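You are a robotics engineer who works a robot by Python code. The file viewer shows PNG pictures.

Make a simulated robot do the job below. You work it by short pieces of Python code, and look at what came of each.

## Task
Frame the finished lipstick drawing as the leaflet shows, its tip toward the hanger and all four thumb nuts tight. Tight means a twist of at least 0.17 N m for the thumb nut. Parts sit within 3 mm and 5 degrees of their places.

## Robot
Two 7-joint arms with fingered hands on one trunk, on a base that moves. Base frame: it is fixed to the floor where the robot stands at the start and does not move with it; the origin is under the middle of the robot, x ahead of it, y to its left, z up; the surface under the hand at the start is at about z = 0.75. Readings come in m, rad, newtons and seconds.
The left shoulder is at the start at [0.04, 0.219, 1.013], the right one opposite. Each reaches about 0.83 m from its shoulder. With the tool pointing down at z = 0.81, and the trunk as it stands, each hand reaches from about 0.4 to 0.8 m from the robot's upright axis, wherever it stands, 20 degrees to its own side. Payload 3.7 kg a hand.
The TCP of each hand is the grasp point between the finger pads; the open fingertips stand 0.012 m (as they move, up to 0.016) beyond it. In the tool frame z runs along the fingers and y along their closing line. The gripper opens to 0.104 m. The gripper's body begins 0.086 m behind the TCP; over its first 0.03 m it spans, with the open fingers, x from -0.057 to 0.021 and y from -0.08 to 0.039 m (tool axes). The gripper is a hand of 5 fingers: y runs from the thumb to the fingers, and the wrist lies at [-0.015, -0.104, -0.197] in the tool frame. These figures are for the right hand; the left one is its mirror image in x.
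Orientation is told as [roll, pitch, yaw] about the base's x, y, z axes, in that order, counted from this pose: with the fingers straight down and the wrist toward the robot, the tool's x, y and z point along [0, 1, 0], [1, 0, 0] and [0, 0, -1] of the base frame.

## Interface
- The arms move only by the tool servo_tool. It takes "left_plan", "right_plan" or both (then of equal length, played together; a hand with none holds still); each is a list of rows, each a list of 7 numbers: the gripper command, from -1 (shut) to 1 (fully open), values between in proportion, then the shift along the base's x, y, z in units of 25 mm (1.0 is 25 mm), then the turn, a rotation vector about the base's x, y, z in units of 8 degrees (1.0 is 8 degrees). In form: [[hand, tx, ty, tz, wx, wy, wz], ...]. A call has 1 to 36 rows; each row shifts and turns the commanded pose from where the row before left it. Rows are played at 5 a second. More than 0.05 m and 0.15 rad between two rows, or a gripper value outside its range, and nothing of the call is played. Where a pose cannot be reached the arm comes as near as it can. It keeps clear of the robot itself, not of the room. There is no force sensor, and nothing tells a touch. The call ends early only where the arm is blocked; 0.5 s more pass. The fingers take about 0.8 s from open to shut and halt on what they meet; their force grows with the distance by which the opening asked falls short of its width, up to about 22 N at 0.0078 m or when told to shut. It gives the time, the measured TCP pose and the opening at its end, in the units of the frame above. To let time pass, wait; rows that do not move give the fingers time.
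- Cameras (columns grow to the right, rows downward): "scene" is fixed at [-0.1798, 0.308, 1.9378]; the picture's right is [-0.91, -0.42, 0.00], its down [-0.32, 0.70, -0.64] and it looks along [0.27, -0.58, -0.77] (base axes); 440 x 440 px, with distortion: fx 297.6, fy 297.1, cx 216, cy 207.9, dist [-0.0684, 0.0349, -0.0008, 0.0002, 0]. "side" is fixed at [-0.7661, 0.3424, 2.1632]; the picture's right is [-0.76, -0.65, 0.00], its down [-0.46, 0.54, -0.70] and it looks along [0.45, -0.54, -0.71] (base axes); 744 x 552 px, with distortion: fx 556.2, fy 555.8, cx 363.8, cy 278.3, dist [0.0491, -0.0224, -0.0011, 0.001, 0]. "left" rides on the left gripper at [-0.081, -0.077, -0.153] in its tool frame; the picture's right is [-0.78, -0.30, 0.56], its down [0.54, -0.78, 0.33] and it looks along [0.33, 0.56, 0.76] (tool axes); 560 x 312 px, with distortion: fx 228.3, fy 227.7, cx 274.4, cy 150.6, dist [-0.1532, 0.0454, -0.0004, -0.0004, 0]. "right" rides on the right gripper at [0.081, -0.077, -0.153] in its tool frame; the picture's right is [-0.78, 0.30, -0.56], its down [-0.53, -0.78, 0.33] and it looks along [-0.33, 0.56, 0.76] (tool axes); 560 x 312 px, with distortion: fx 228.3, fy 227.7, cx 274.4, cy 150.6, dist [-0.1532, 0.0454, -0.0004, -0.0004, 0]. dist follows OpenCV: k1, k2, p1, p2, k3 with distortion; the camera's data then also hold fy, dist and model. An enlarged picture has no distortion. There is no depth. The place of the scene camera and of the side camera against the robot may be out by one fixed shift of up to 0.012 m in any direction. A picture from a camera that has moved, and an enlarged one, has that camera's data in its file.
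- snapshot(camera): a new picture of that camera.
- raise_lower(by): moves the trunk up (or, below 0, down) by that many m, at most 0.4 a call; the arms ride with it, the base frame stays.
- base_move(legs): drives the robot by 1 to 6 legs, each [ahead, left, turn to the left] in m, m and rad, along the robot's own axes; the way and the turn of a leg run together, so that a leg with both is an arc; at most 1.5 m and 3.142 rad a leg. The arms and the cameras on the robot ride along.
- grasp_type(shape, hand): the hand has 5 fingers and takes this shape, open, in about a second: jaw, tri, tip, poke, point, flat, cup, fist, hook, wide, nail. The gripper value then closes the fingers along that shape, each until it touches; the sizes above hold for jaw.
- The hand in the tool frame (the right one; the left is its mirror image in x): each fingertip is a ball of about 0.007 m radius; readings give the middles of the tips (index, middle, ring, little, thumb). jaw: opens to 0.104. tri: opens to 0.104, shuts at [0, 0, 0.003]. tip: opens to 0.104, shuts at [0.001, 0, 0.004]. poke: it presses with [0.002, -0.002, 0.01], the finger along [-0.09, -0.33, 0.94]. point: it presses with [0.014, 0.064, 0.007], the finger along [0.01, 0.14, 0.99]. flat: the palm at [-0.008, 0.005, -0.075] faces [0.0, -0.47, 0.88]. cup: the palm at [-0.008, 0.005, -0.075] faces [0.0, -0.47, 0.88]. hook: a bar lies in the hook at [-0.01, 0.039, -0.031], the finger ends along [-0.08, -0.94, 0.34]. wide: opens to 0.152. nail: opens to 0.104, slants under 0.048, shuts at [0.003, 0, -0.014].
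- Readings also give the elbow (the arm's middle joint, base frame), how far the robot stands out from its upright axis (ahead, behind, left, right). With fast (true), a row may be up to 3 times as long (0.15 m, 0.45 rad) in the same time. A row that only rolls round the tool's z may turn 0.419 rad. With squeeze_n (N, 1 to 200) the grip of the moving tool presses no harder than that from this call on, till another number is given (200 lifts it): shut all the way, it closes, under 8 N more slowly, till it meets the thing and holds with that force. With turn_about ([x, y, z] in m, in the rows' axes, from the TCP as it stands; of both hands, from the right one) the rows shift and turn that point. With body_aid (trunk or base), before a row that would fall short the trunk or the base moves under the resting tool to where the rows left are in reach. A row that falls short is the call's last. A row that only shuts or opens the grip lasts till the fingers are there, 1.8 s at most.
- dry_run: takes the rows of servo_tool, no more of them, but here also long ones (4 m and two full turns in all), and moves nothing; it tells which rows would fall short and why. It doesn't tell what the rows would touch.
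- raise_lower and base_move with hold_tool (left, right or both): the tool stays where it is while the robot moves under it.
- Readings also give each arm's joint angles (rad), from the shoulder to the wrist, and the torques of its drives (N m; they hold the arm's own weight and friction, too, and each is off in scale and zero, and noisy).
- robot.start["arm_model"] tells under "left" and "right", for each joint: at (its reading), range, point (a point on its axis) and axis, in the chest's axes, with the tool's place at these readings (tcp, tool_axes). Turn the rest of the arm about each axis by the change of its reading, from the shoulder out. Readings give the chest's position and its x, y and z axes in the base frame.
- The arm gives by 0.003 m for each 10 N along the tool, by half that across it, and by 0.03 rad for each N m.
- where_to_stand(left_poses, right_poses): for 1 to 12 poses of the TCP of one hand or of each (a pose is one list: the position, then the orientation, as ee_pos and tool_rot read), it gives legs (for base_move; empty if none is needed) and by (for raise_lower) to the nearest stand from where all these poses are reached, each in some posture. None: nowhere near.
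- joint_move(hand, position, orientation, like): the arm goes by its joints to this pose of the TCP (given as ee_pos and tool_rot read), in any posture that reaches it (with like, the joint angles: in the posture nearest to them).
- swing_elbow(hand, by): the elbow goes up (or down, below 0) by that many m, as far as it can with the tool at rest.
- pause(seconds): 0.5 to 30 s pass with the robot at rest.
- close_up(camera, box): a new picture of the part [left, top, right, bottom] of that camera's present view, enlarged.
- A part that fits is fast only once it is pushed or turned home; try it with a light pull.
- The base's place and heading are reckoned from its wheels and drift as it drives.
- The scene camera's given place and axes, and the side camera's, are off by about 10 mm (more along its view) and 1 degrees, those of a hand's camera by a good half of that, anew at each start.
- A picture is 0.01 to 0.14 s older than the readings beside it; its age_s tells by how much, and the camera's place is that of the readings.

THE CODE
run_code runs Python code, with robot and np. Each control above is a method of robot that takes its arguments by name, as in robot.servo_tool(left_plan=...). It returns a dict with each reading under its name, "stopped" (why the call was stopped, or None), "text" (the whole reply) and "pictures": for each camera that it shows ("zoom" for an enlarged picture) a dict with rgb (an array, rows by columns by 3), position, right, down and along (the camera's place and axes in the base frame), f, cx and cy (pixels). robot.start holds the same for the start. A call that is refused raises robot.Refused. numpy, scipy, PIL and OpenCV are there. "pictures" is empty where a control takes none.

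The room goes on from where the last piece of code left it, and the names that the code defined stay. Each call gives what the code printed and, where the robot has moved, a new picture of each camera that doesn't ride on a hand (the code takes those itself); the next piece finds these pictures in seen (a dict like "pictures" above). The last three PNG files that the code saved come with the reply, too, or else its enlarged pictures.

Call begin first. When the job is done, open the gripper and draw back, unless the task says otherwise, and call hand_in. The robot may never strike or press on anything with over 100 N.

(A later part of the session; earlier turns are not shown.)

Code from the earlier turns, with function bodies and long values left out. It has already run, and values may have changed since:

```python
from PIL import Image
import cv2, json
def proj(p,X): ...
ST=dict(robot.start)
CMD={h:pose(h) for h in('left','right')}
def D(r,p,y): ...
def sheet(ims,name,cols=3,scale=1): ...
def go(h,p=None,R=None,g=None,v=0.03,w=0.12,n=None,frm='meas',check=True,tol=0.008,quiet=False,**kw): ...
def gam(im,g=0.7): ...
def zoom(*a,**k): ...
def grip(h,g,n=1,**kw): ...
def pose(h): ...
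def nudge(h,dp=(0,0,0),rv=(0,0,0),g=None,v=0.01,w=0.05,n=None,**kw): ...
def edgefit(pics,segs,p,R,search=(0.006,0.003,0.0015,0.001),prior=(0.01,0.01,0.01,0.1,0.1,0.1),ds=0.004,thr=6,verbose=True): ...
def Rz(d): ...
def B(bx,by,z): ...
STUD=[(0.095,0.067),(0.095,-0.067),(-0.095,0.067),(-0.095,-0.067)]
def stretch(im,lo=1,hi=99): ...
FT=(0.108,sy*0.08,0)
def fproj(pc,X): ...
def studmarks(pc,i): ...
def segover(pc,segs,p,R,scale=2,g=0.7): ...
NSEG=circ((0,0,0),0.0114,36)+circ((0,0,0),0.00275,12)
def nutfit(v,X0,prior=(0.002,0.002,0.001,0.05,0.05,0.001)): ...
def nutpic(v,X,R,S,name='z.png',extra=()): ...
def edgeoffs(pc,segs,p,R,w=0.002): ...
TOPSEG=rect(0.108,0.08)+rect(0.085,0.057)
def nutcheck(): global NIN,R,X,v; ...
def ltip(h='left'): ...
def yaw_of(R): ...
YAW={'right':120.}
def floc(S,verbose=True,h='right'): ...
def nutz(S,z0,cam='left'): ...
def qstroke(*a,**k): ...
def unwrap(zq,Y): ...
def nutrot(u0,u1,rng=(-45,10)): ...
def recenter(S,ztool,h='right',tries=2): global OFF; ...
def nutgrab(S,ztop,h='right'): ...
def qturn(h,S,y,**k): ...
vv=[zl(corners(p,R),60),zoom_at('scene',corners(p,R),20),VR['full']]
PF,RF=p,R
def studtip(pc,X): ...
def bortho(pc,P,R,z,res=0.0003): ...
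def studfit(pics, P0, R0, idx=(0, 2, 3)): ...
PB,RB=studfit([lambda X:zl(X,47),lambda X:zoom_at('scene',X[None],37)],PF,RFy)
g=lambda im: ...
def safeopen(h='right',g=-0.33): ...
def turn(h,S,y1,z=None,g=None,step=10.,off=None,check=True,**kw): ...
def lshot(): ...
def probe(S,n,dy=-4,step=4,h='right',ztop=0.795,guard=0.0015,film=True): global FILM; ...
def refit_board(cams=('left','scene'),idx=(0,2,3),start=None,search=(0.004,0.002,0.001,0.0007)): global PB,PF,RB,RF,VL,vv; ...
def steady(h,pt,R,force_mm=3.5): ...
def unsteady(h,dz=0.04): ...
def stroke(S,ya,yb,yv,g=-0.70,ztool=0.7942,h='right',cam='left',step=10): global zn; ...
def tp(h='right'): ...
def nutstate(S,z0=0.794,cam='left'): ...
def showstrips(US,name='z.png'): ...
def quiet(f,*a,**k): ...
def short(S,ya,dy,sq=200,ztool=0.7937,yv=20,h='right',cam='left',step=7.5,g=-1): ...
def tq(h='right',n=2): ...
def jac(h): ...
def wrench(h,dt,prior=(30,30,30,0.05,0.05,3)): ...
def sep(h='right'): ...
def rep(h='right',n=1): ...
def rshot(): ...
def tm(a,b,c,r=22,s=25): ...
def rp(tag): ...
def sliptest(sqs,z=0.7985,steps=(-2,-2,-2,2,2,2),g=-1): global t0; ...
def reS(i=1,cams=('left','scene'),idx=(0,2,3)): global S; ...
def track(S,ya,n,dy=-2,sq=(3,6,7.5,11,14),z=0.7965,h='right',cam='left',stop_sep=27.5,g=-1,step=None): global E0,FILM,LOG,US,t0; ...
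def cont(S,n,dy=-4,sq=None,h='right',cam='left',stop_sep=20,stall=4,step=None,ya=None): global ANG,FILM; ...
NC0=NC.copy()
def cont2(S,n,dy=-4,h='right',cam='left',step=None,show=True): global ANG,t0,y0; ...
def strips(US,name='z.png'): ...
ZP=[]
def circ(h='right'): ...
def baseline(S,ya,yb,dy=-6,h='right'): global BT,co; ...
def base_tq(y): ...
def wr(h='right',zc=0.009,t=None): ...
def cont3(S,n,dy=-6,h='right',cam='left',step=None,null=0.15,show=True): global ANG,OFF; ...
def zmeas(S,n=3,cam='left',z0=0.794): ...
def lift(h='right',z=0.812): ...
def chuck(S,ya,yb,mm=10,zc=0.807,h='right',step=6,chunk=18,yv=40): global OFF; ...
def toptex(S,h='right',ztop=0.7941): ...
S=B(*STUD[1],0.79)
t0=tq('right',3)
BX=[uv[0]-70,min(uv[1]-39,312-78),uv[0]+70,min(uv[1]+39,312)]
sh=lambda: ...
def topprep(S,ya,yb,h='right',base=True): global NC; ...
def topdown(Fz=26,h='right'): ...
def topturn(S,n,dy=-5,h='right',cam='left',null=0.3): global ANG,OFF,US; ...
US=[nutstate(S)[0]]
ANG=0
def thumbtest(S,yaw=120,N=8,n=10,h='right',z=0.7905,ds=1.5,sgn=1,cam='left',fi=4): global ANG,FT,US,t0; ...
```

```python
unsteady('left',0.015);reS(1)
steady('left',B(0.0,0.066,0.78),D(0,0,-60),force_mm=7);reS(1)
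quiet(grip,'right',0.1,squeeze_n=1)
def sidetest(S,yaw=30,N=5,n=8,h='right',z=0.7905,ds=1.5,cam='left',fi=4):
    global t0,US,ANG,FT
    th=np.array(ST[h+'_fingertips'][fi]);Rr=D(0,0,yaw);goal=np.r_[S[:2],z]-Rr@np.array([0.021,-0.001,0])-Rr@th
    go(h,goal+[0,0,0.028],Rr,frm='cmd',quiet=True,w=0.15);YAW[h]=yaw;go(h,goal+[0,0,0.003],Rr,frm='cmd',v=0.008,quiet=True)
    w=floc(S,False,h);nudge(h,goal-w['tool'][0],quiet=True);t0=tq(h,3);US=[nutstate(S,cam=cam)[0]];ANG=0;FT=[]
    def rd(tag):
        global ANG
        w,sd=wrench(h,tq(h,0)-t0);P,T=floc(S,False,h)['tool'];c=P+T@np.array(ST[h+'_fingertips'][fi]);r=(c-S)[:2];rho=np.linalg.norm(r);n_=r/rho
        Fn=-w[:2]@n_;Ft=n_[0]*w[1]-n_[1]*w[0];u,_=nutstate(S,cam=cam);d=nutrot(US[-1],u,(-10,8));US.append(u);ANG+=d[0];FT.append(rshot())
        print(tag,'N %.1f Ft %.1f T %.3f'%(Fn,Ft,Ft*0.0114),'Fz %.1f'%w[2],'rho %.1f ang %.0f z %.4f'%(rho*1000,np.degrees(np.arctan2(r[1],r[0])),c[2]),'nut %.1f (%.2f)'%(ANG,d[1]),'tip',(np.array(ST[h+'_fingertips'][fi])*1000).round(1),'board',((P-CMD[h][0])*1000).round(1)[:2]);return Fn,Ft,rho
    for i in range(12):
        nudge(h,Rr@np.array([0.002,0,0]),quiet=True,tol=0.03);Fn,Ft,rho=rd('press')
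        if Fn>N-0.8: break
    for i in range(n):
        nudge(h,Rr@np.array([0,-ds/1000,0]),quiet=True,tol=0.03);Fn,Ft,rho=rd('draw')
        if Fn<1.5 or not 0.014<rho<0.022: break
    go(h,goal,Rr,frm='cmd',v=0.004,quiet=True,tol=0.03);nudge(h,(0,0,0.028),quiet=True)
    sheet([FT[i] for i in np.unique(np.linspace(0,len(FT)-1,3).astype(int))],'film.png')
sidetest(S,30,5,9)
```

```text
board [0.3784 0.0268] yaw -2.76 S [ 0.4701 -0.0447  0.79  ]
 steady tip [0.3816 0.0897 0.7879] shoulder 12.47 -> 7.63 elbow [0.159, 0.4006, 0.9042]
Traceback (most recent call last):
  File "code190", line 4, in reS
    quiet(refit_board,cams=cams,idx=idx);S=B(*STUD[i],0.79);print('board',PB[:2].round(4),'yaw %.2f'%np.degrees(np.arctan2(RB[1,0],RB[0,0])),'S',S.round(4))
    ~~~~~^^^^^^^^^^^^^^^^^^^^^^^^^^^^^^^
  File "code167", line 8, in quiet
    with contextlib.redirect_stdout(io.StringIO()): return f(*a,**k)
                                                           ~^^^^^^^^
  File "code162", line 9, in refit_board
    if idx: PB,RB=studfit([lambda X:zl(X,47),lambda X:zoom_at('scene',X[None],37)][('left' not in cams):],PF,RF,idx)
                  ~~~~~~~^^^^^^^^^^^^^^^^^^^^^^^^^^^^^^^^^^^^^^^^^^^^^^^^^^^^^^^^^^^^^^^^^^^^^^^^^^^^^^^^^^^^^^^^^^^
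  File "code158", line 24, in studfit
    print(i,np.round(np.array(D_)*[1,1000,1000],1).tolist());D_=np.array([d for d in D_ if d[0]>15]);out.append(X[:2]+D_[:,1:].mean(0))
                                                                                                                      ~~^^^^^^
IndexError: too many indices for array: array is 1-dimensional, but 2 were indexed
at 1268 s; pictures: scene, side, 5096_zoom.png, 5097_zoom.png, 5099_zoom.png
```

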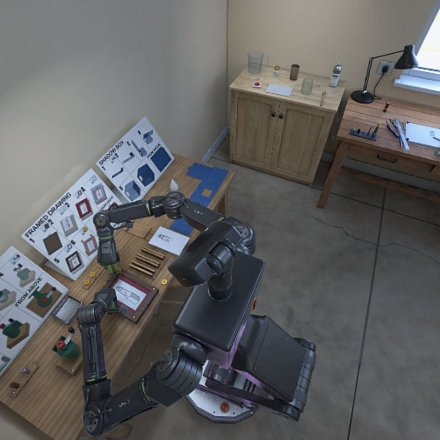

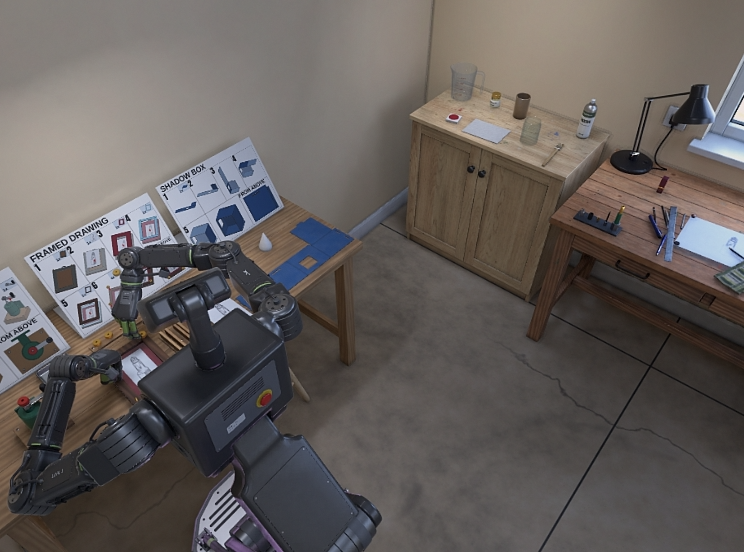

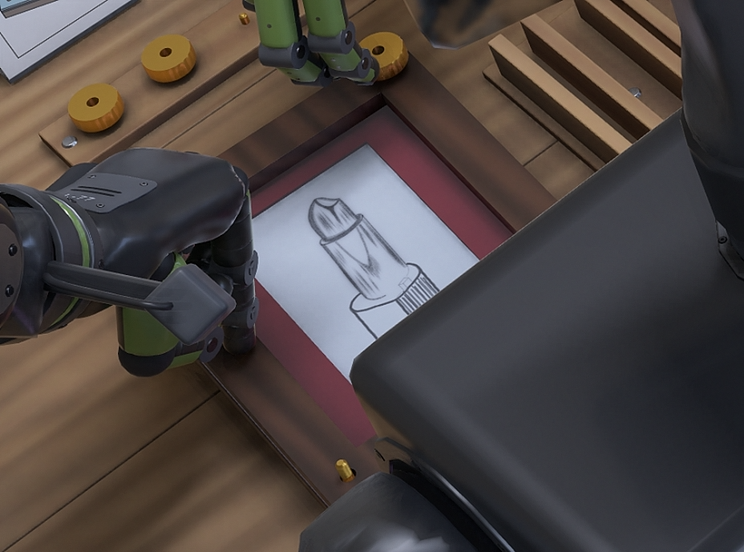

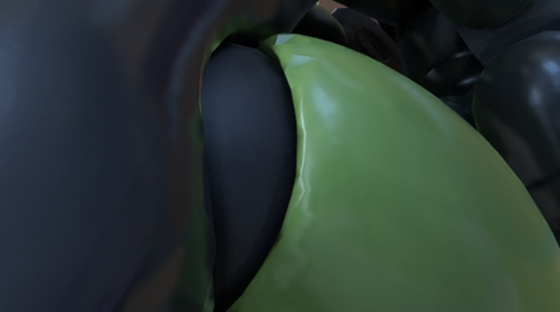

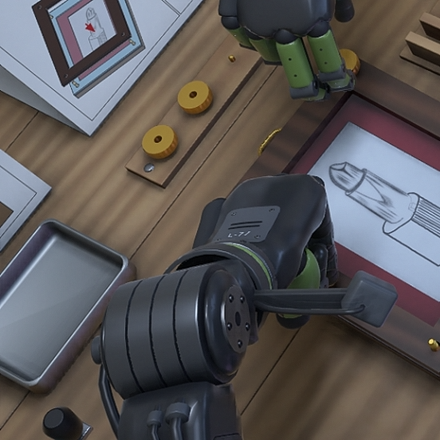

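```python
def reS(i=1,cams=('left','scene'),idx=None,search=(0.004,0.002,0.001,0.0007)):
    global S,PB,RB
    PF0,RF0=PF.copy(),RF.copy();ok=False
    for ix in ([idx] if idx else []):
        try: quiet(refit_board,cams=cams,idx=ix,search=search);ok=True;break
        except Exception as e: print('stud fit failed',ix)
    if not ok:
        quiet(refit_board,cams=cams,idx=(),search=search);a=np.degrees(np.arctan2(RF[1,0],RF[0,0])-np.arctan2(RF0[1,0],RF0[0,0]));Q=Rz(a)
        PB=np.r_[(PF+Q@(PB-PF0))[:2],PB[2]];RB=Q@RB
    S=B(*STUD[i],0.79);print('board',PB[:2].round(4),'yaw %.2f'%np.degrees(np.arctan2(RB[1,0],RB[0,0])),'frame',PF[:2].round(4),'%.2f'%np.degrees(np.arctan2(RF[1,0],RF[0,0])),'S',S.round(4))
reS(1,idx=(2,3))
_,Xq=nutstate(S);print('nut at',Xq);S[:2]=Xq[:2]
quiet(grip,'right',0.1,squeeze_n=1)
def sidetest(S,yaw=30,N=5,n=8,h='right',z=0.7905,ds=1.5,cam='left',fi=4):
    global t0,US,ANG,FT
    th=np.array(ST[h+'_fingertips'][fi]);Rr=D(0,0,yaw);goal=np.r_[S[:2],z]-Rr@np.array([0.021,-0.001,0])-Rr@th
    go(h,goal+[0,0,0.028],Rr,frm='cmd',quiet=True,w=0.15);YAW[h]=yaw;go(h,goal+[0,0,0.003],Rr,frm='cmd',v=0.008,quiet=True)
    w=floc(S,False,h);nudge(h,goal-w['tool'][0],quiet=True);t0=tq(h,3);US=[nutstate(S,cam=cam)[0]];ANG=0;FT=[]
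    def rd(tag):
        global ANG
        w,sd=wrench(h,tq(h,0)-t0);P,T=floc(S,False,h)['tool'];c=P+T@np.array(ST[h+'_fingertips'][fi]);r=(c-S)[:2];rho=np.linalg.norm(r);n_=r/rho
        Fn=-w[:2]@n_;Ft=n_[0]*w[1]-n_[1]*w[0];u,_=nutstate(S,cam=cam);d=nutrot(US[-1],u,(-10,8));US.append(u);ANG+=d[0];FT.append(rshot())
        print(tag,'N %.1f Ft %.1f T %.3f'%(Fn,Ft,Ft*0.0114),'Fz %.1f'%w[2],'rho %.1f ang %.0f z %.4f'%(rho*1000,np.degrees(np.arctan2(r[1],r[0])),c[2]),'nut %.1f (%.2f)'%(ANG,d[1]),'tip',(np.array(ST[h+'_fingertips'][fi])*1000).round(1),'board',((P-CMD[h][0])*1000).round(1)[:2]);return Fn,Ft,rho
    for i in range(12):
        nudge(h,Rr@np.array([0.002,0,0]),quiet=True,tol=0.03);Fn,Ft,rho=rd('press')
        if Fn>N-0.8: break
    for i in range(n):
        nudge(h,Rr@np.array([0,-ds/1000,0]),quiet=True,tol=0.03);Fn,Ft,rho=rd('draw')
        if Fn<1.5 or not 0.014<rho<0.022: break
    go(h,goal,Rr,frm='cmd',v=0.004,quiet=True,tol=0.03);nudge(h,(0,0,0.028),quiet=True)
    sheet([FT[i] for i in np.unique(np.linspace(0,len(FT)-1,3).astype(int))],'film.png')
sidetest(S,30,5,9)
```

```text
board [0.3791 0.0264] yaw -3.21 frame [0.3785 0.0265] -3.41 S [ 0.4702 -0.0458  0.79  ]
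nut at [ 0.4706 -0.0461  0.794 ]
press N 0.7 Ft -0.3 T -0.003 Fz -0.5 rho 19.1 ang -54 z 0.7914 nut 0.0 (0.97) tip [ -0.1 -37.2   3.2] board [-1.2 -0.6]
press N 1.1 Ft 0.0 T 0.000 Fz -1.0 rho 18.9 ang -51 z 0.7926 nut 0.0 (0.95) tip [ -1.3 -35.9   2.3] board [-1.3 -1.1]
press N 1.5 Ft -0.6 T -0.007 Fz 0.0 rho 18.5 ang -51 z 0.7927 nut 0.0 (0.97) tip [ -2.6 -35.4   2.6] board [-1.4 -1.5]
press N 3.2 Ft -1.2 T -0.014 Fz -0.5 rho 16.9 ang -53 z 0.7924 nut 0.0 (0.95) tip [ -2.7 -36.3   3.3] board [-1.3 -1.9]
press N 4.0 Ft -0.4 T -0.004 Fz -1.6 rho 15.9 ang -47 z 0.7920 nut 0.0 (0.95) tip [ -2.9 -34.8   3.4] board [-1.  -2.2]
press N 5.1 Ft -0.6 T -0.007 Fz -2.3 rho 15.0 ang -51 z 0.7939 nut -0.5 (0.96) tip [ -3.6 -36.4   2.3] board [-0.4 -2.7]
draw N 5.8 Ft -1.1 T -0.013 Fz -2.6 rho 15.6 ang -53 z 0.7945 nut -2.8 (0.89) tip [ -4.1 -36.    2.4] board [ 0.2 -2.4]
draw N 4.9 Ft 0.1 T 0.001 Fz -5.4 rho 15.7 ang -56 z 0.7970 nut -7.0 (0.78) tip [ -4.5 -35.2   1.9] board [ 0.  -2.3]
draw N 4.5 Ft 3.3 T 0.037 Fz -13.7 rho 7.9 ang -117 z 0.7999 nut -14.8 (0.40) tip [ -0.2 -40.4   2.9] board [-4.4  3.3]
at 1294 s; pictures: scene, side, film.png
```

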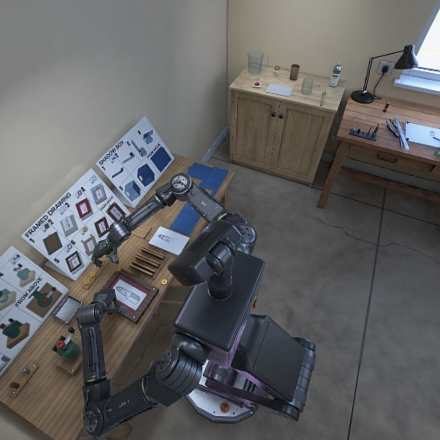

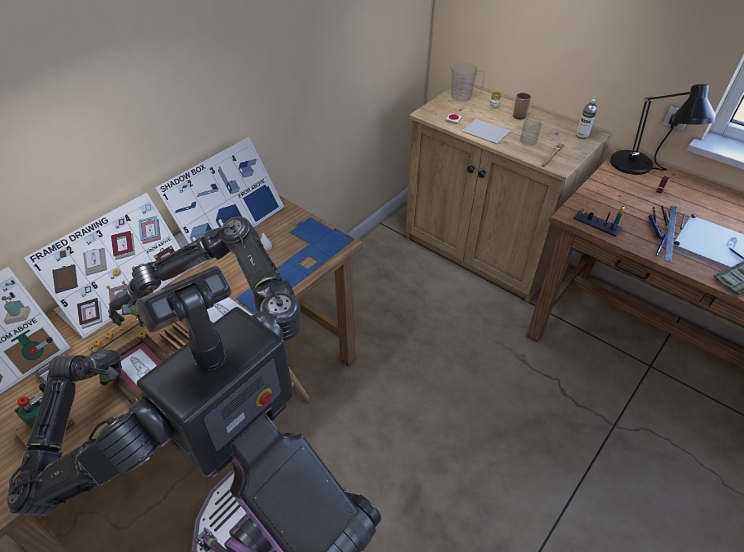

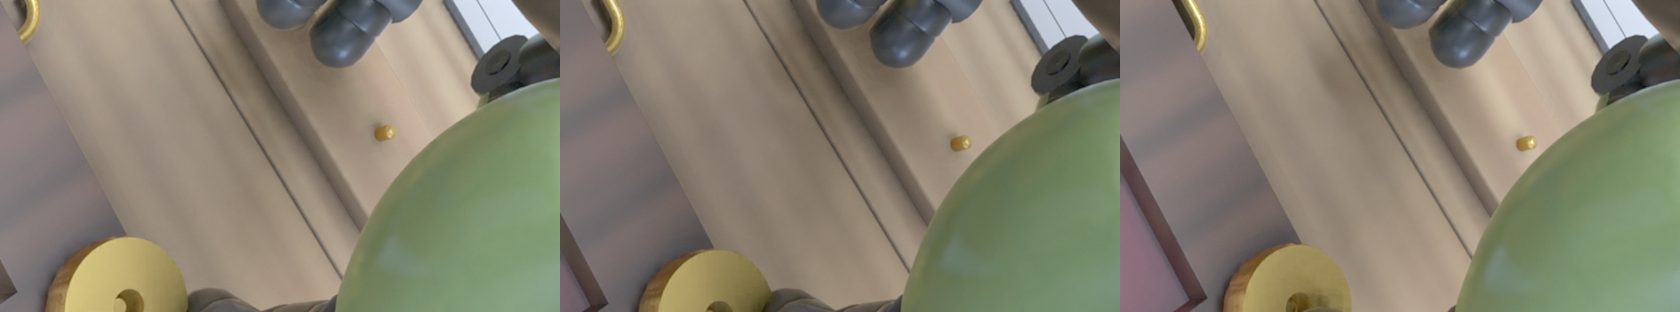

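```python
unsteady('left',0.02);nudge('right',(0,0,0.01),quiet=True);reS(1,idx=(2,3))
Rl=D(0,0,-60);tip=np.array([-0.002,0.0,0.003]);pt=B(0.0,0.080+0.017,0.7655)
go('left',np.r_[pt[:2],0.808]-Rl@tip,Rl,frm='cmd',quiet=True);go('left',pt-Rl@tip,Rl,frm='cmd',v=0.008)
print(ltip('left')[0]);nudge('left',-RB[:,1]*0.001,quiet=True);t0=tq('left',3)
P0=PF.copy();a0=np.degrees(np.arctan2(RF[1,0],RF[0,0]))
for i in range(12):
    nudge('left',-RB[:,1]*0.002,quiet=True,tol=0.02);w,sd=wrench('left',tq('left',1)-t0)
    quiet(reS,1,('scene',));print(i,'F',(RB.T@w[:3]).round(1),'board moved',((PF-P0)[:2]*1000).round(1),'%.2f'%(np.degrees(np.arctan2(RF[1,0],RF[0,0]))-a0))
    if PF[1]<0.0205: break
nudge('left',RB[:,1]*0.012,quiet=True,tol=0.02);w,sd=wrench('left',tq('left',2)-t0);print('free',(RB.T@w[:3]).round(1));nudge('left',(0,0,0.045),quiet=True)
reS(1,idx=(2,3))
```

```text
board [0.379 0.026] yaw -3.41 frame [0.3785 0.0258] -3.33 S [ 0.4698 -0.0466  0.79  ]
left at [0.3852 0.122  0.7692] err mm [-1.3 -1.8  0.7] deg [0.12 0.14 0.04] open 0.0 elbow [0.1456, 0.4182, 0.8967]
[0.3836 0.1217 0.7666]
0 F [ 0.1 -0.1 -0.2] board moved [ 0.2 -0.1] -0.03
1 F [ 0.2 -1.1 -0.5] board moved [ 0.2 -0.1] -0.04
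2 F [ 1.4 -3.3 -1.2] board moved [ 0.2 -0.1] -0.07
3 F [-0.1 -3.9 -2.6] board moved [-0.2 -1.1] 0.16
4 F [ 0.1 -2.3 -1.8] board moved [-0.3 -3.3] 0.22
5 F [ 0.4 -3.7 -2.9] board moved [-0.1 -3.9] 0.16
6 F [ 0.1 -4.5 -3.2] board moved [ 0.  -5.6] 0.06
free [ 0.1 -0.1 -0.2]
board [0.3789 0.0202] yaw -3.19 frame [0.3781 0.0202] -3.23 S [ 0.47  -0.052  0.79 ]
at 1315 s; pictures: scene, side, 5326_zoom.png, 5327_zoom.png, 5329_zoom.png
```

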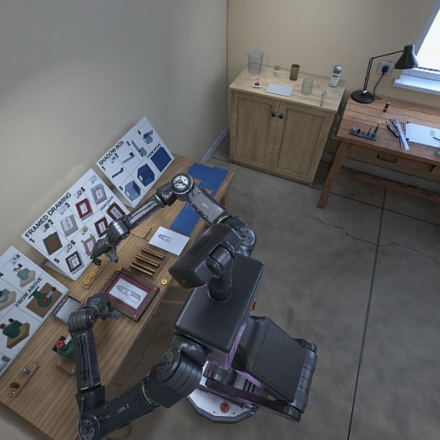

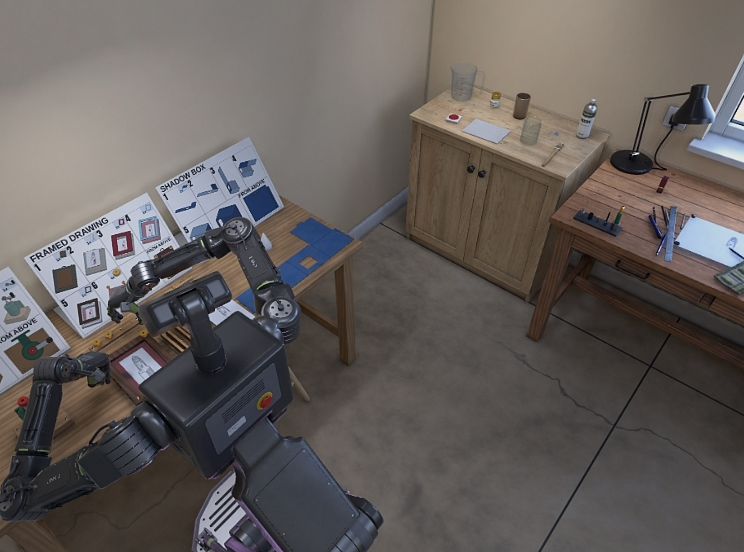

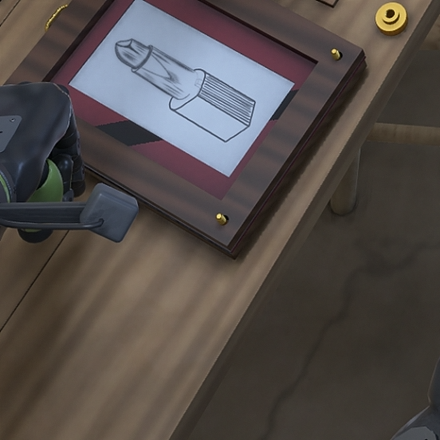

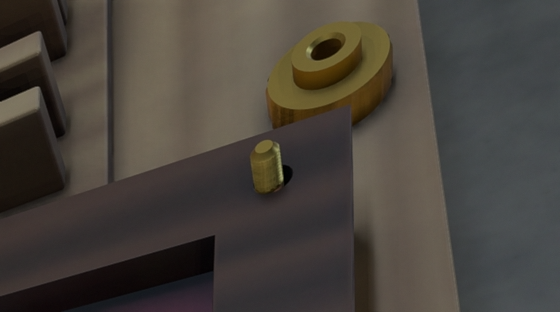

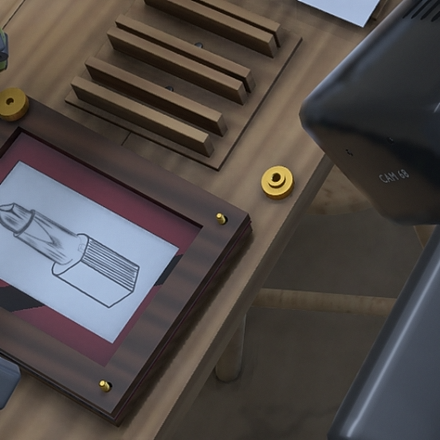

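```python
def byaw(): return np.degrees(np.arctan2(RF[1,0],RF[0,0]))
def twist(i,ya,dy=-12,sq=(3,6,8),z=0.7948,h='right',step=4,n=2,g=-1,cams=('scene',),stop_sep=21,**kw):
    global S
    quiet(turn,h,S,ya,step=8);quiet(recenter,S,z,h,3);z0=pose(h)[0][2]
    for s in sq: quiet(grip,h,g,n=2,squeeze_n=s)
    S0=S.copy();quiet(reS,i,cams);a0=byaw();P0=S.copy();print('grip sep %.1f'%sep(h),'nut moved',((S-S0)[:2]*1000).round(1));F=[rshot()]
    for k in range(n):
        if sep(h)<stop_sep or pose(h)[0][2]-z0>0.003: break
        quiet(turn,h,S0,YAW[h]+dy,step=step,check=False,**kw);F.append(rshot());quiet(reS,i,cams,None,(0.012,0.006,0.003,0.0015,0.0007))
        print(YAW[h],'board turned %.2f'%(byaw()-a0),'nut moved',((S-P0)[:2]*1000).round(1),'sep %.1f'%sep(h),'ez %.1f'%((pose(h)[0][2]-z0)*1000),'t7',ST[h+'_joint torques'][6])
        if abs(byaw()-a0)>3: break
    quiet(safeopen,h);sheet(F,'film.png');return byaw()-a0
quiet(grip,'right',-0.33,squeeze_n=3);NC=np.array([-0.0002,0.0005,0.]);OFF=np.zeros(3)
_,Xq=nutstate(S);print(Xq-S)
go('right',np.r_[S[:2],0.82],D(0,0,60),frm='cmd',quiet=True);YAW['right']=60;go('right',np.r_[S[:2],0.799],D(0,0,60),frm='cmd',quiet=True,v=0.008)
twist(1,60)
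```

```text
[0.0009 0.0001 0.004 ]
grip sep 31.5 nut moved [ 0.5 -0.2]
48 board turned -0.11 nut moved [-0.3 -0.3] sep 24.0 ez 0.1 t7 -0.26
36 board turned -0.13 nut moved [-0.3 -0.4] sep 23.2 ez 0.1 t7 -0.21
at 1328 s; pictures: scene, side, film.png
```

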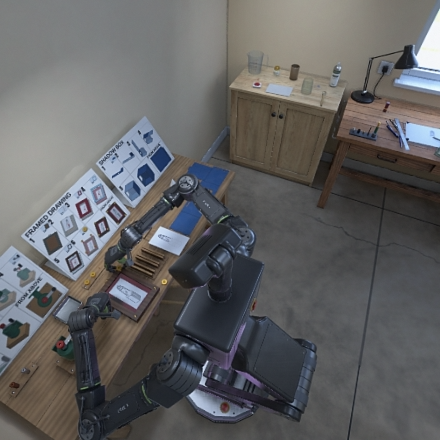

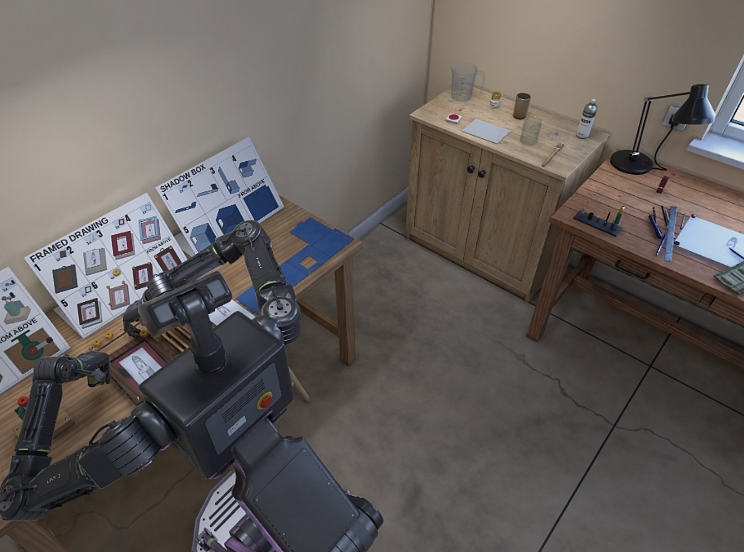

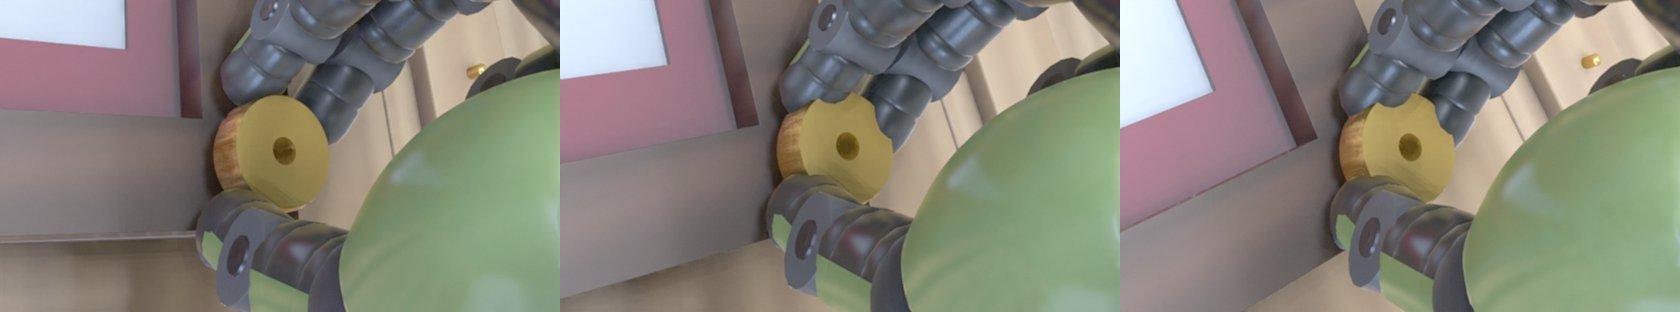

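```python
quiet(turn,'right',S,20,z=0.812-OFF[2],step=7);quiet(grip,'right',0.0)
go('left',B(-0.04,0.066,0.803),D(0,0,-40),frm='cmd',quiet=True)
reS(1,idx=(2,3))
def nut3d(S,z0=0.794):
    zs=[floc(np.r_[S[:2],z0-0.006],False,c)['zz'][3] for c in ('left','right')]
    X,R_=edgefit(zs,NSEG,np.r_[S[:2],z0],np.eye(3),search=(0.002,0.001,0.0005,0.0004),prior=(0.002,0.002,0.002,0.0001,0.0001,0.0001),ds=0.001,thr=3,verbose=False)
    return X,zs
def ortho(zq,X):
    Xq,_=edgefit([zq],NSEG,X,np.eye(3),search=(0.002,0.001,0.0007,0.0004),prior=(0.003,0.003,0.00001,0.0001,0.0001,0.0001),ds=0.001,thr=3,verbose=False)
    o=np.array(zq['position']);d=(Xq-o);d/=np.linalg.norm(d);e1=np.cross(d,[0,0,1.]);e1/=np.linalg.norm(e1);e2=np.cross(d,e1)
    a,b=np.meshgrid(np.arange(-15,15,0.05),np.arange(-8,22,0.05));G=Xq+a[...,None]*e1/1000+b[...,None]*e2/1000
    uv=fproj(zq,G).astype(np.float32);im=cv2.remap(gam(np.asarray(zq['rgb']),0.5),uv[...,0],uv[...,1],cv2.INTER_CUBIC).copy();el=np.arcsin(-d[2])
    for H in (13,14,15):
        y=int((H*np.cos(el)+7*np.sin(el)+8)/0.05);cv2.line(im,(0,y),(120,y),(255,0,0),1);cv2.putText(im,str(H),(125,y+4),0,0.45,(255,255,255),1)
    print('elev',np.degrees(el));return im
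for k in range(2):
    X,zs=nut3d(S);print('top above frame mm %.2f'%((X[2]-PF[2])*1000),((X-S)*1000).round(2),PF[2])
sheet([ortho(*ZP[1]),ortho(zs[0],X)],'n.png',cols=2)
```

```text
board [0.3792 0.0196] yaw -3.65 frame [0.3785 0.0199] -3.43 S [ 0.4697 -0.0533  0.79  ]
top above frame mm 13.46 [0.85 1.18 3.77] 0.7803150953232583
top above frame mm 13.48 [0.84 1.2  3.8 ] 0.7803150953232583
elev 31.797446170002196
elev 31.400144320580583
at 1331 s; pictures: scene, side, n.png
```

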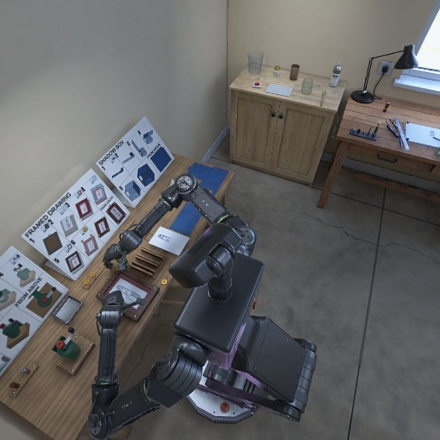

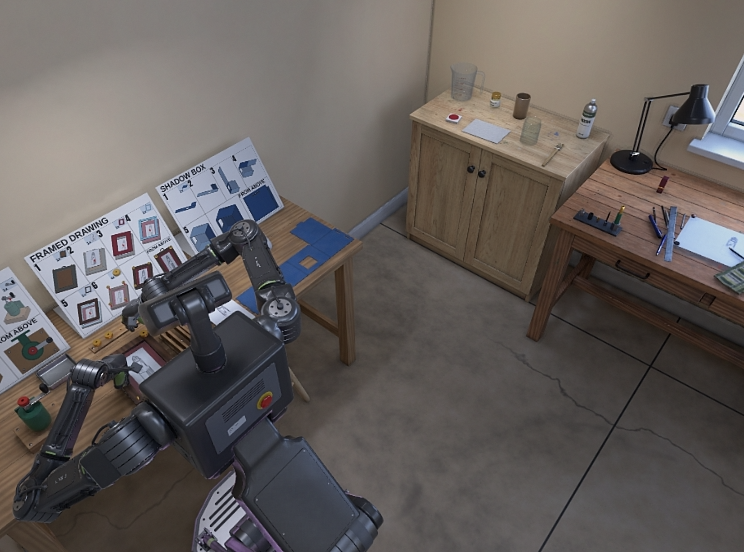

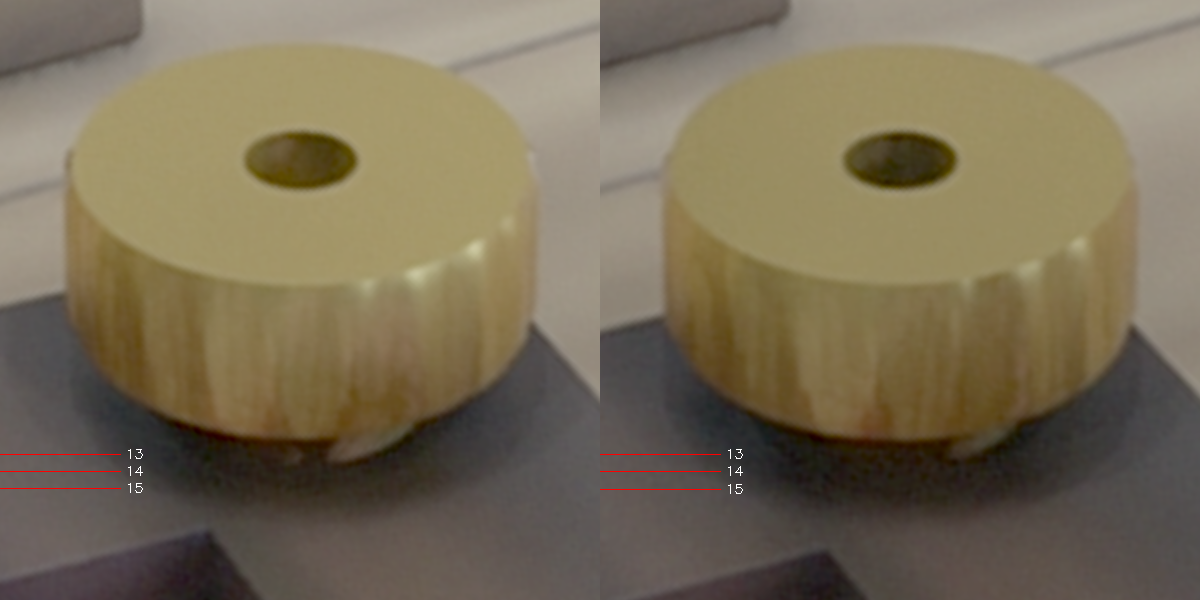

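```python
steady('left',B(-0.04,0.066,0.78),D(0,0,-50),force_mm=5);reS(1,idx=(2,3))
def height(S,yv=20,h='right',gv=0.0):
    quiet(turn,h,S,yv,z=0.812-OFF[2],step=8);quiet(grip,h,gv);X,zs=nut3d(S);print('top above frame %.2f'%((X[2]-PF[2])*1000),'xy',((X-S)[:2]*1000).round(2));return X
X=height(S);S[:2]=X[:2]
def chuck(S,ya,yb,mm=9,zc=0.8045,g=-0.78,h='right',step=6,chunk=24):
    global OFF,NC
    NC=np.array([-0.0002,0.0016,0.]);quiet(turn,h,S,ya,z=0.813-OFF[2],step=8);quiet(grip,h,g,squeeze_n=200);quiet(recenter,S,0.809,h,3);z0=pose(h)[0][2]-0.809;t0=tq(h,1);y0=ya
    nudge(h,(0,0,zc-0.809-mm/1000),v=0.003,quiet=True,tol=0.03);w=wrench(h,tq(h,0)-t0)[0];print('  F',w[:3].round(1),'z %.4f'%(pose(h)[0][2]-z0),circ(h));F=[rshot()]
    while YAW[h]>yb:
        quiet(turn,h,S,max(yb,YAW[h]-chunk),step=step,check=False);z=pose(h)[0][2]-z0;F.append(rshot());print('  ',YAW[h],'z %.4f'%z,circ(h),ST[h+'_joint torques'][4:])
        if z<0.7995: break
    lift(h);return F
for k in range(2):
    F=chuck(S,120,0);height(S)
sheet(F,'film.png',cols=3)
```

```text
steady tip [0.3412 0.0869 0.7885] shoulder 11.35 -> 9.01 elbow [0.1442, 0.4149, 0.8918]
board [0.3789 0.0196] yaw -3.50 frame [0.3786 0.02  ] -3.45 S [ 0.4697 -0.053   0.79  ]
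top above frame 13.45 xy [-0.26  1.14]
  F [  0.7   0.4 -14.2] z 0.8044 (array([-0.1,  0.5]), np.float64(16.4))
   96 z 0.8035 (array([-0.1,  0.5]), np.float64(16.4)) [-0.72, -0.27, -0.3]
   72 z 0.8039 (array([-0.1,  0.5]), np.float64(16.4)) [-0.19, -0.76, -0.33]
   48 z 0.8048 (array([-0.1,  0.5]), np.float64(16.4)) [-0.04, -0.59, -0.35]
   24 z 0.8040 (array([-0.1,  0.5]), np.float64(16.4)) [0.26, -0.3, -0.28]
   0 z 0.8047 (array([-0.1,  0.5]), np.float64(16.4)) [0.49, -0.04, -0.27]
top above frame 13.55 xy [ 1.2  -0.02]
  F [ -0.2   0.3 -16.1] z 0.8029 (array([-0.8,  1.6]), np.float64(14.8))
   96 z 0.8048 (array([-1.1,  1.9]), np.float64(13.8)) [-0.68, -0.26, -0.36]
   72 z 0.8042 (array([-2.6,  1.8]), np.float64(13.2)) [-0.45, -0.63, -0.36]
   48 z 0.8059 (array([-2.6,  1.8]), np.float64(13.3)) [0.08, -1.0, -0.39]
   24 z 0.8058 (array([-1.7,  1.8]), np.float64(13.7)) [0.71, -0.48, -0.33]
   0 z 0.8033 (array([-2.3,  3.2]), np.float64(12.6)) [0.51, 0.23, -0.23]
top above frame 13.47 xy [ 1.34 -0.05]
at 1419 s; pictures: scene, side, film.png
```

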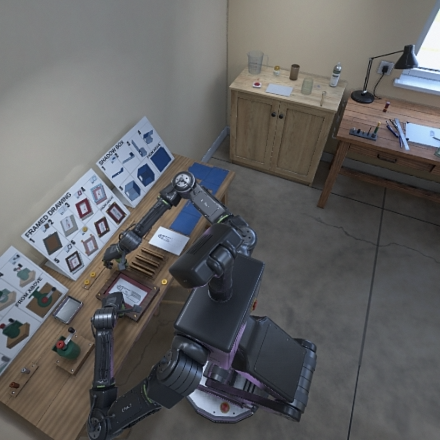

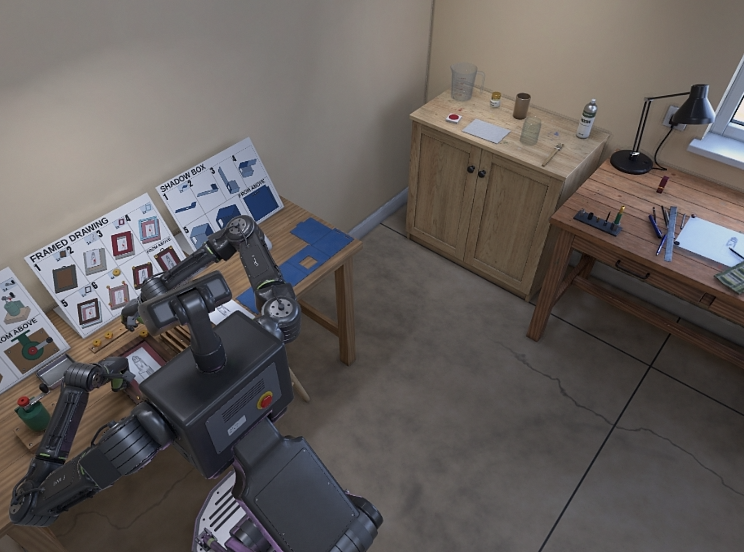

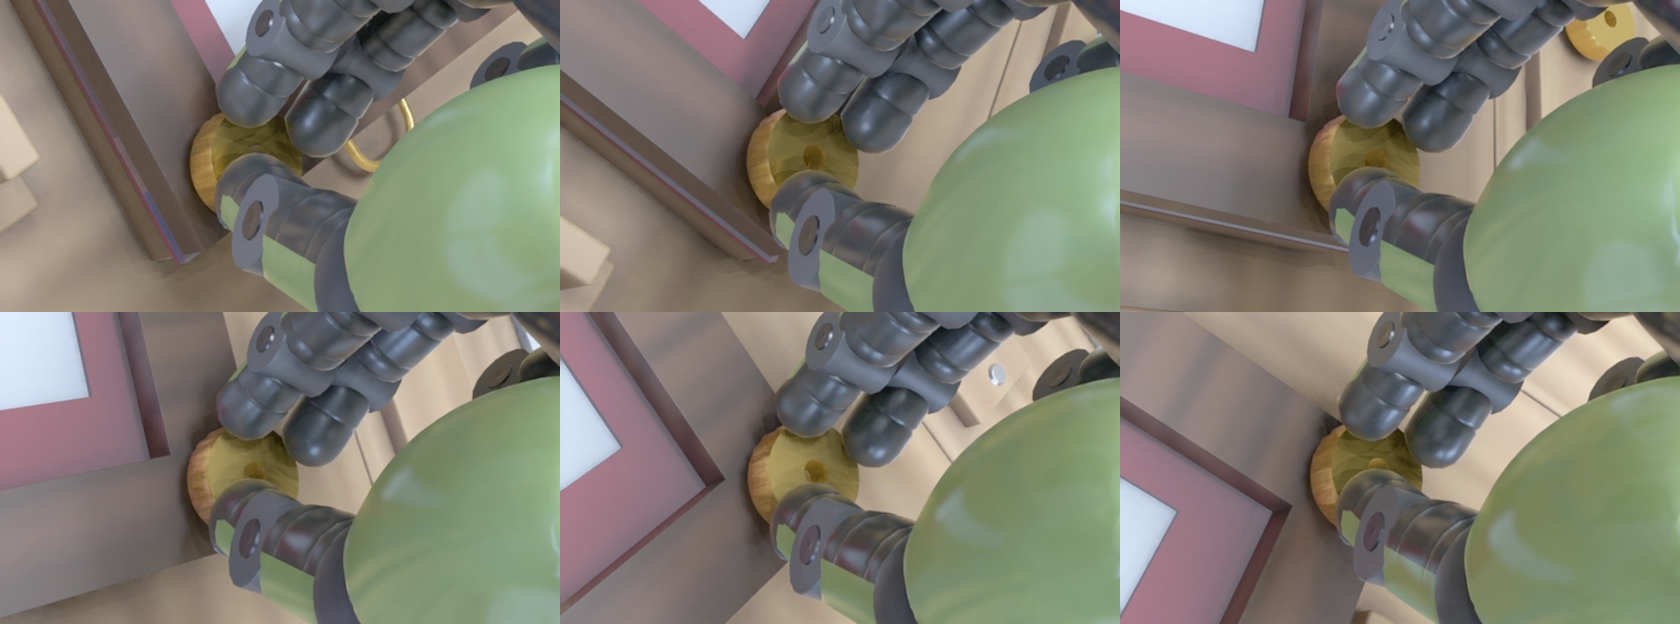

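```python
NC=NC0.copy();X,zs=nut3d(S);S[:2]=X[:2]
quiet(grip,'right',-0.33,squeeze_n=3);quiet(turn,'right',S,12,z=0.8255-OFF[2],step=7);quiet(recenter,S,0.8255)
w=floc(S,False,'right');zq=w['zz'][3];uv=np.ravel(proj(zq,(S-[0,0,0.004])[None]));r=75
im=np.asarray(zq['rgb'])[max(0,int(uv[1])-r):int(uv[1])+r,max(0,int(uv[0])-r):int(uv[0])+r];new=cv2.resize(gam(im,0.5),None,fx=5,fy=5,interpolation=cv2.INTER_CUBIC)
o=np.array(zq['position']);print(np.degrees(np.arctan2(o[2]-0.785,np.linalg.norm((o-S)[:2]))))
old=np.asarray(Image.open('gap.png'))[:,750:]
sheet([stretch(old[200:450,380:630]),stretch(new[200:450,380:630])],'n.png',cols=2,scale=2.5)
```

```text
60.491771917808
at 1421 s; pictures: scene, side, n.png
```

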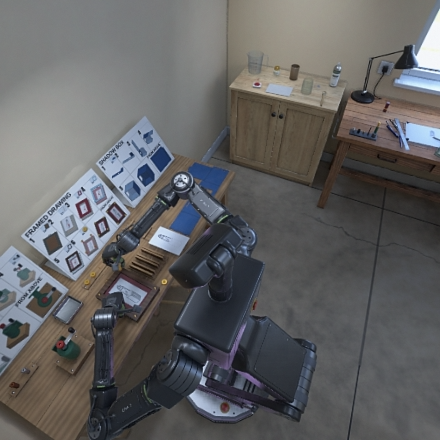

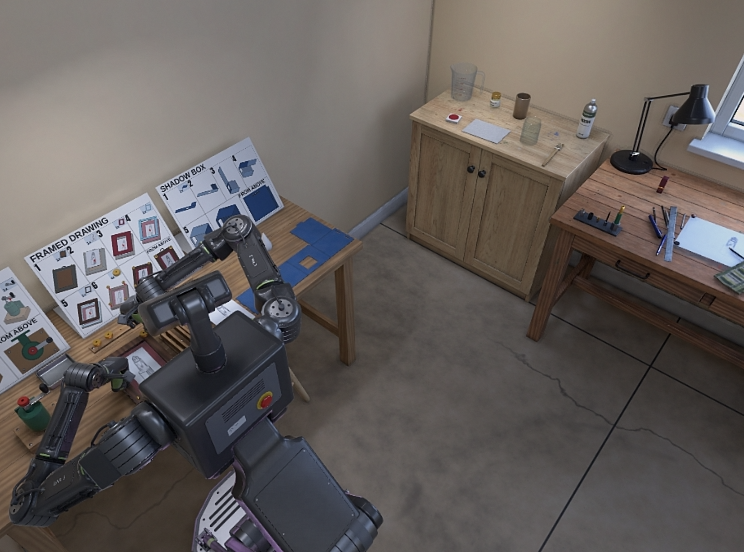

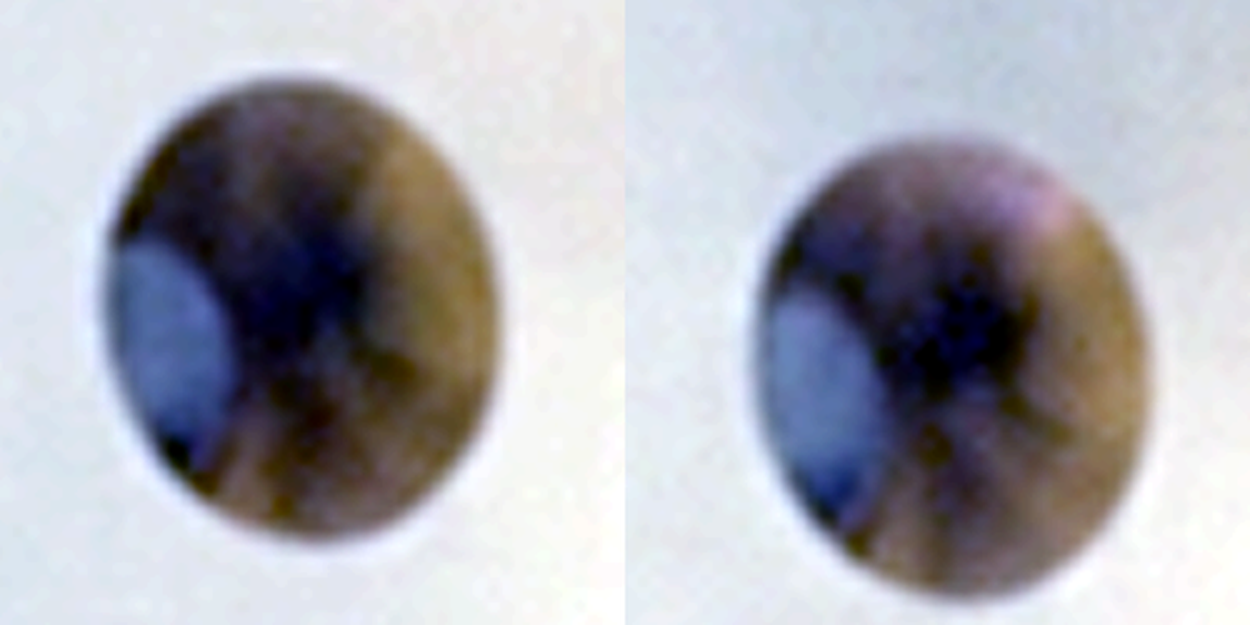

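```python
quiet(grip,'right',0.3,squeeze_n=200)
nudge('left',(0,0,-0.003),quiet=True,tol=0.03);X,zs=nut3d(S);S[:2]=X[:2]
def rshot2(): return gam(zoom('right',BX)['rgb'],0.6)
_rs=rshot;rshot=rshot2
try: sidetest(S,30,5.5,9,z=0.7905)
finally: rshot=_rs
strips(US)
```

```text
press N 1.5 Ft 0.4 T 0.004 Fz -0.8 rho 19.1 ang -57 z 0.7914 nut 0.2 (0.95) tip [ -1.4 -41.8   2.8] board [-1.8  0.5]
press N 2.9 Ft -0.5 T -0.005 Fz -0.1 rho 18.1 ang -58 z 0.7913 nut 0.5 (0.96) tip [ -1.4 -41.8   2.8] board [-1.6 -0.5]
press N 4.5 Ft -0.8 T -0.009 Fz -0.4 rho 17.0 ang -58 z 0.7909 nut 0.5 (0.88) tip [ -1.4 -42.1   3. ] board [-1.  -1.1]
press N 7.1 Ft -0.4 T -0.005 Fz -1.0 rho 17.0 ang -56 z 0.7910 nut 0.5 (0.87) tip [ -1.4 -42.1   3. ] board [ 0.4 -2.5]
draw N 7.4 Ft 0.3 T 0.003 Fz -0.6 rho 16.9 ang -52 z 0.7906 nut -0.2 (0.86) tip [ -0.9 -39.3   3.4] board [ 0.4 -2.8]
draw N 8.4 Ft -2.7 T -0.030 Fz 0.2 rho 16.6 ang -60 z 0.7909 nut -7.5 (0.67) tip [ -0.3 -40.8   3.1] board [ 1.3 -2.9]
draw N 7.8 Ft -4.4 T -0.050 Fz 0.8 rho 17.3 ang -71 z 0.7906 nut -12.2 (0.80) tip [ -0.3 -42.6   3.4] board [ 1.3 -3.2]
draw N 3.2 Ft 0.2 T 0.002 Fz -1.5 rho 15.9 ang -90 z 0.7922 nut -6.2 (0.62) tip [ -0.7 -44.7   2.4] board [-1.4 -0.8]
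draw N 2.2 Ft -0.4 T -0.004 Fz -0.5 rho 18.1 ang -89 z 0.7924 nut -6.5 (0.86) tip [ -1.5 -43.4   2.2] board [-1.1 -2.2]
draw N 1.8 Ft -0.3 T -0.004 Fz -0.9 rho 19.6 ang -92 z 0.7924 nut -6.8 (0.85) tip [ -1.5 -43.4   2.2] board [-0.9 -3. ]
draw N 0.9 Ft -0.9 T -0.010 Fz -0.4 rho 19.2 ang -96 z 0.7916 nut -7.0 (0.86) tip [ -1.1 -42.7   2.4] board [-1.2 -2.4]
at 1462 s; pictures: scene, side, film.png, z.png
```

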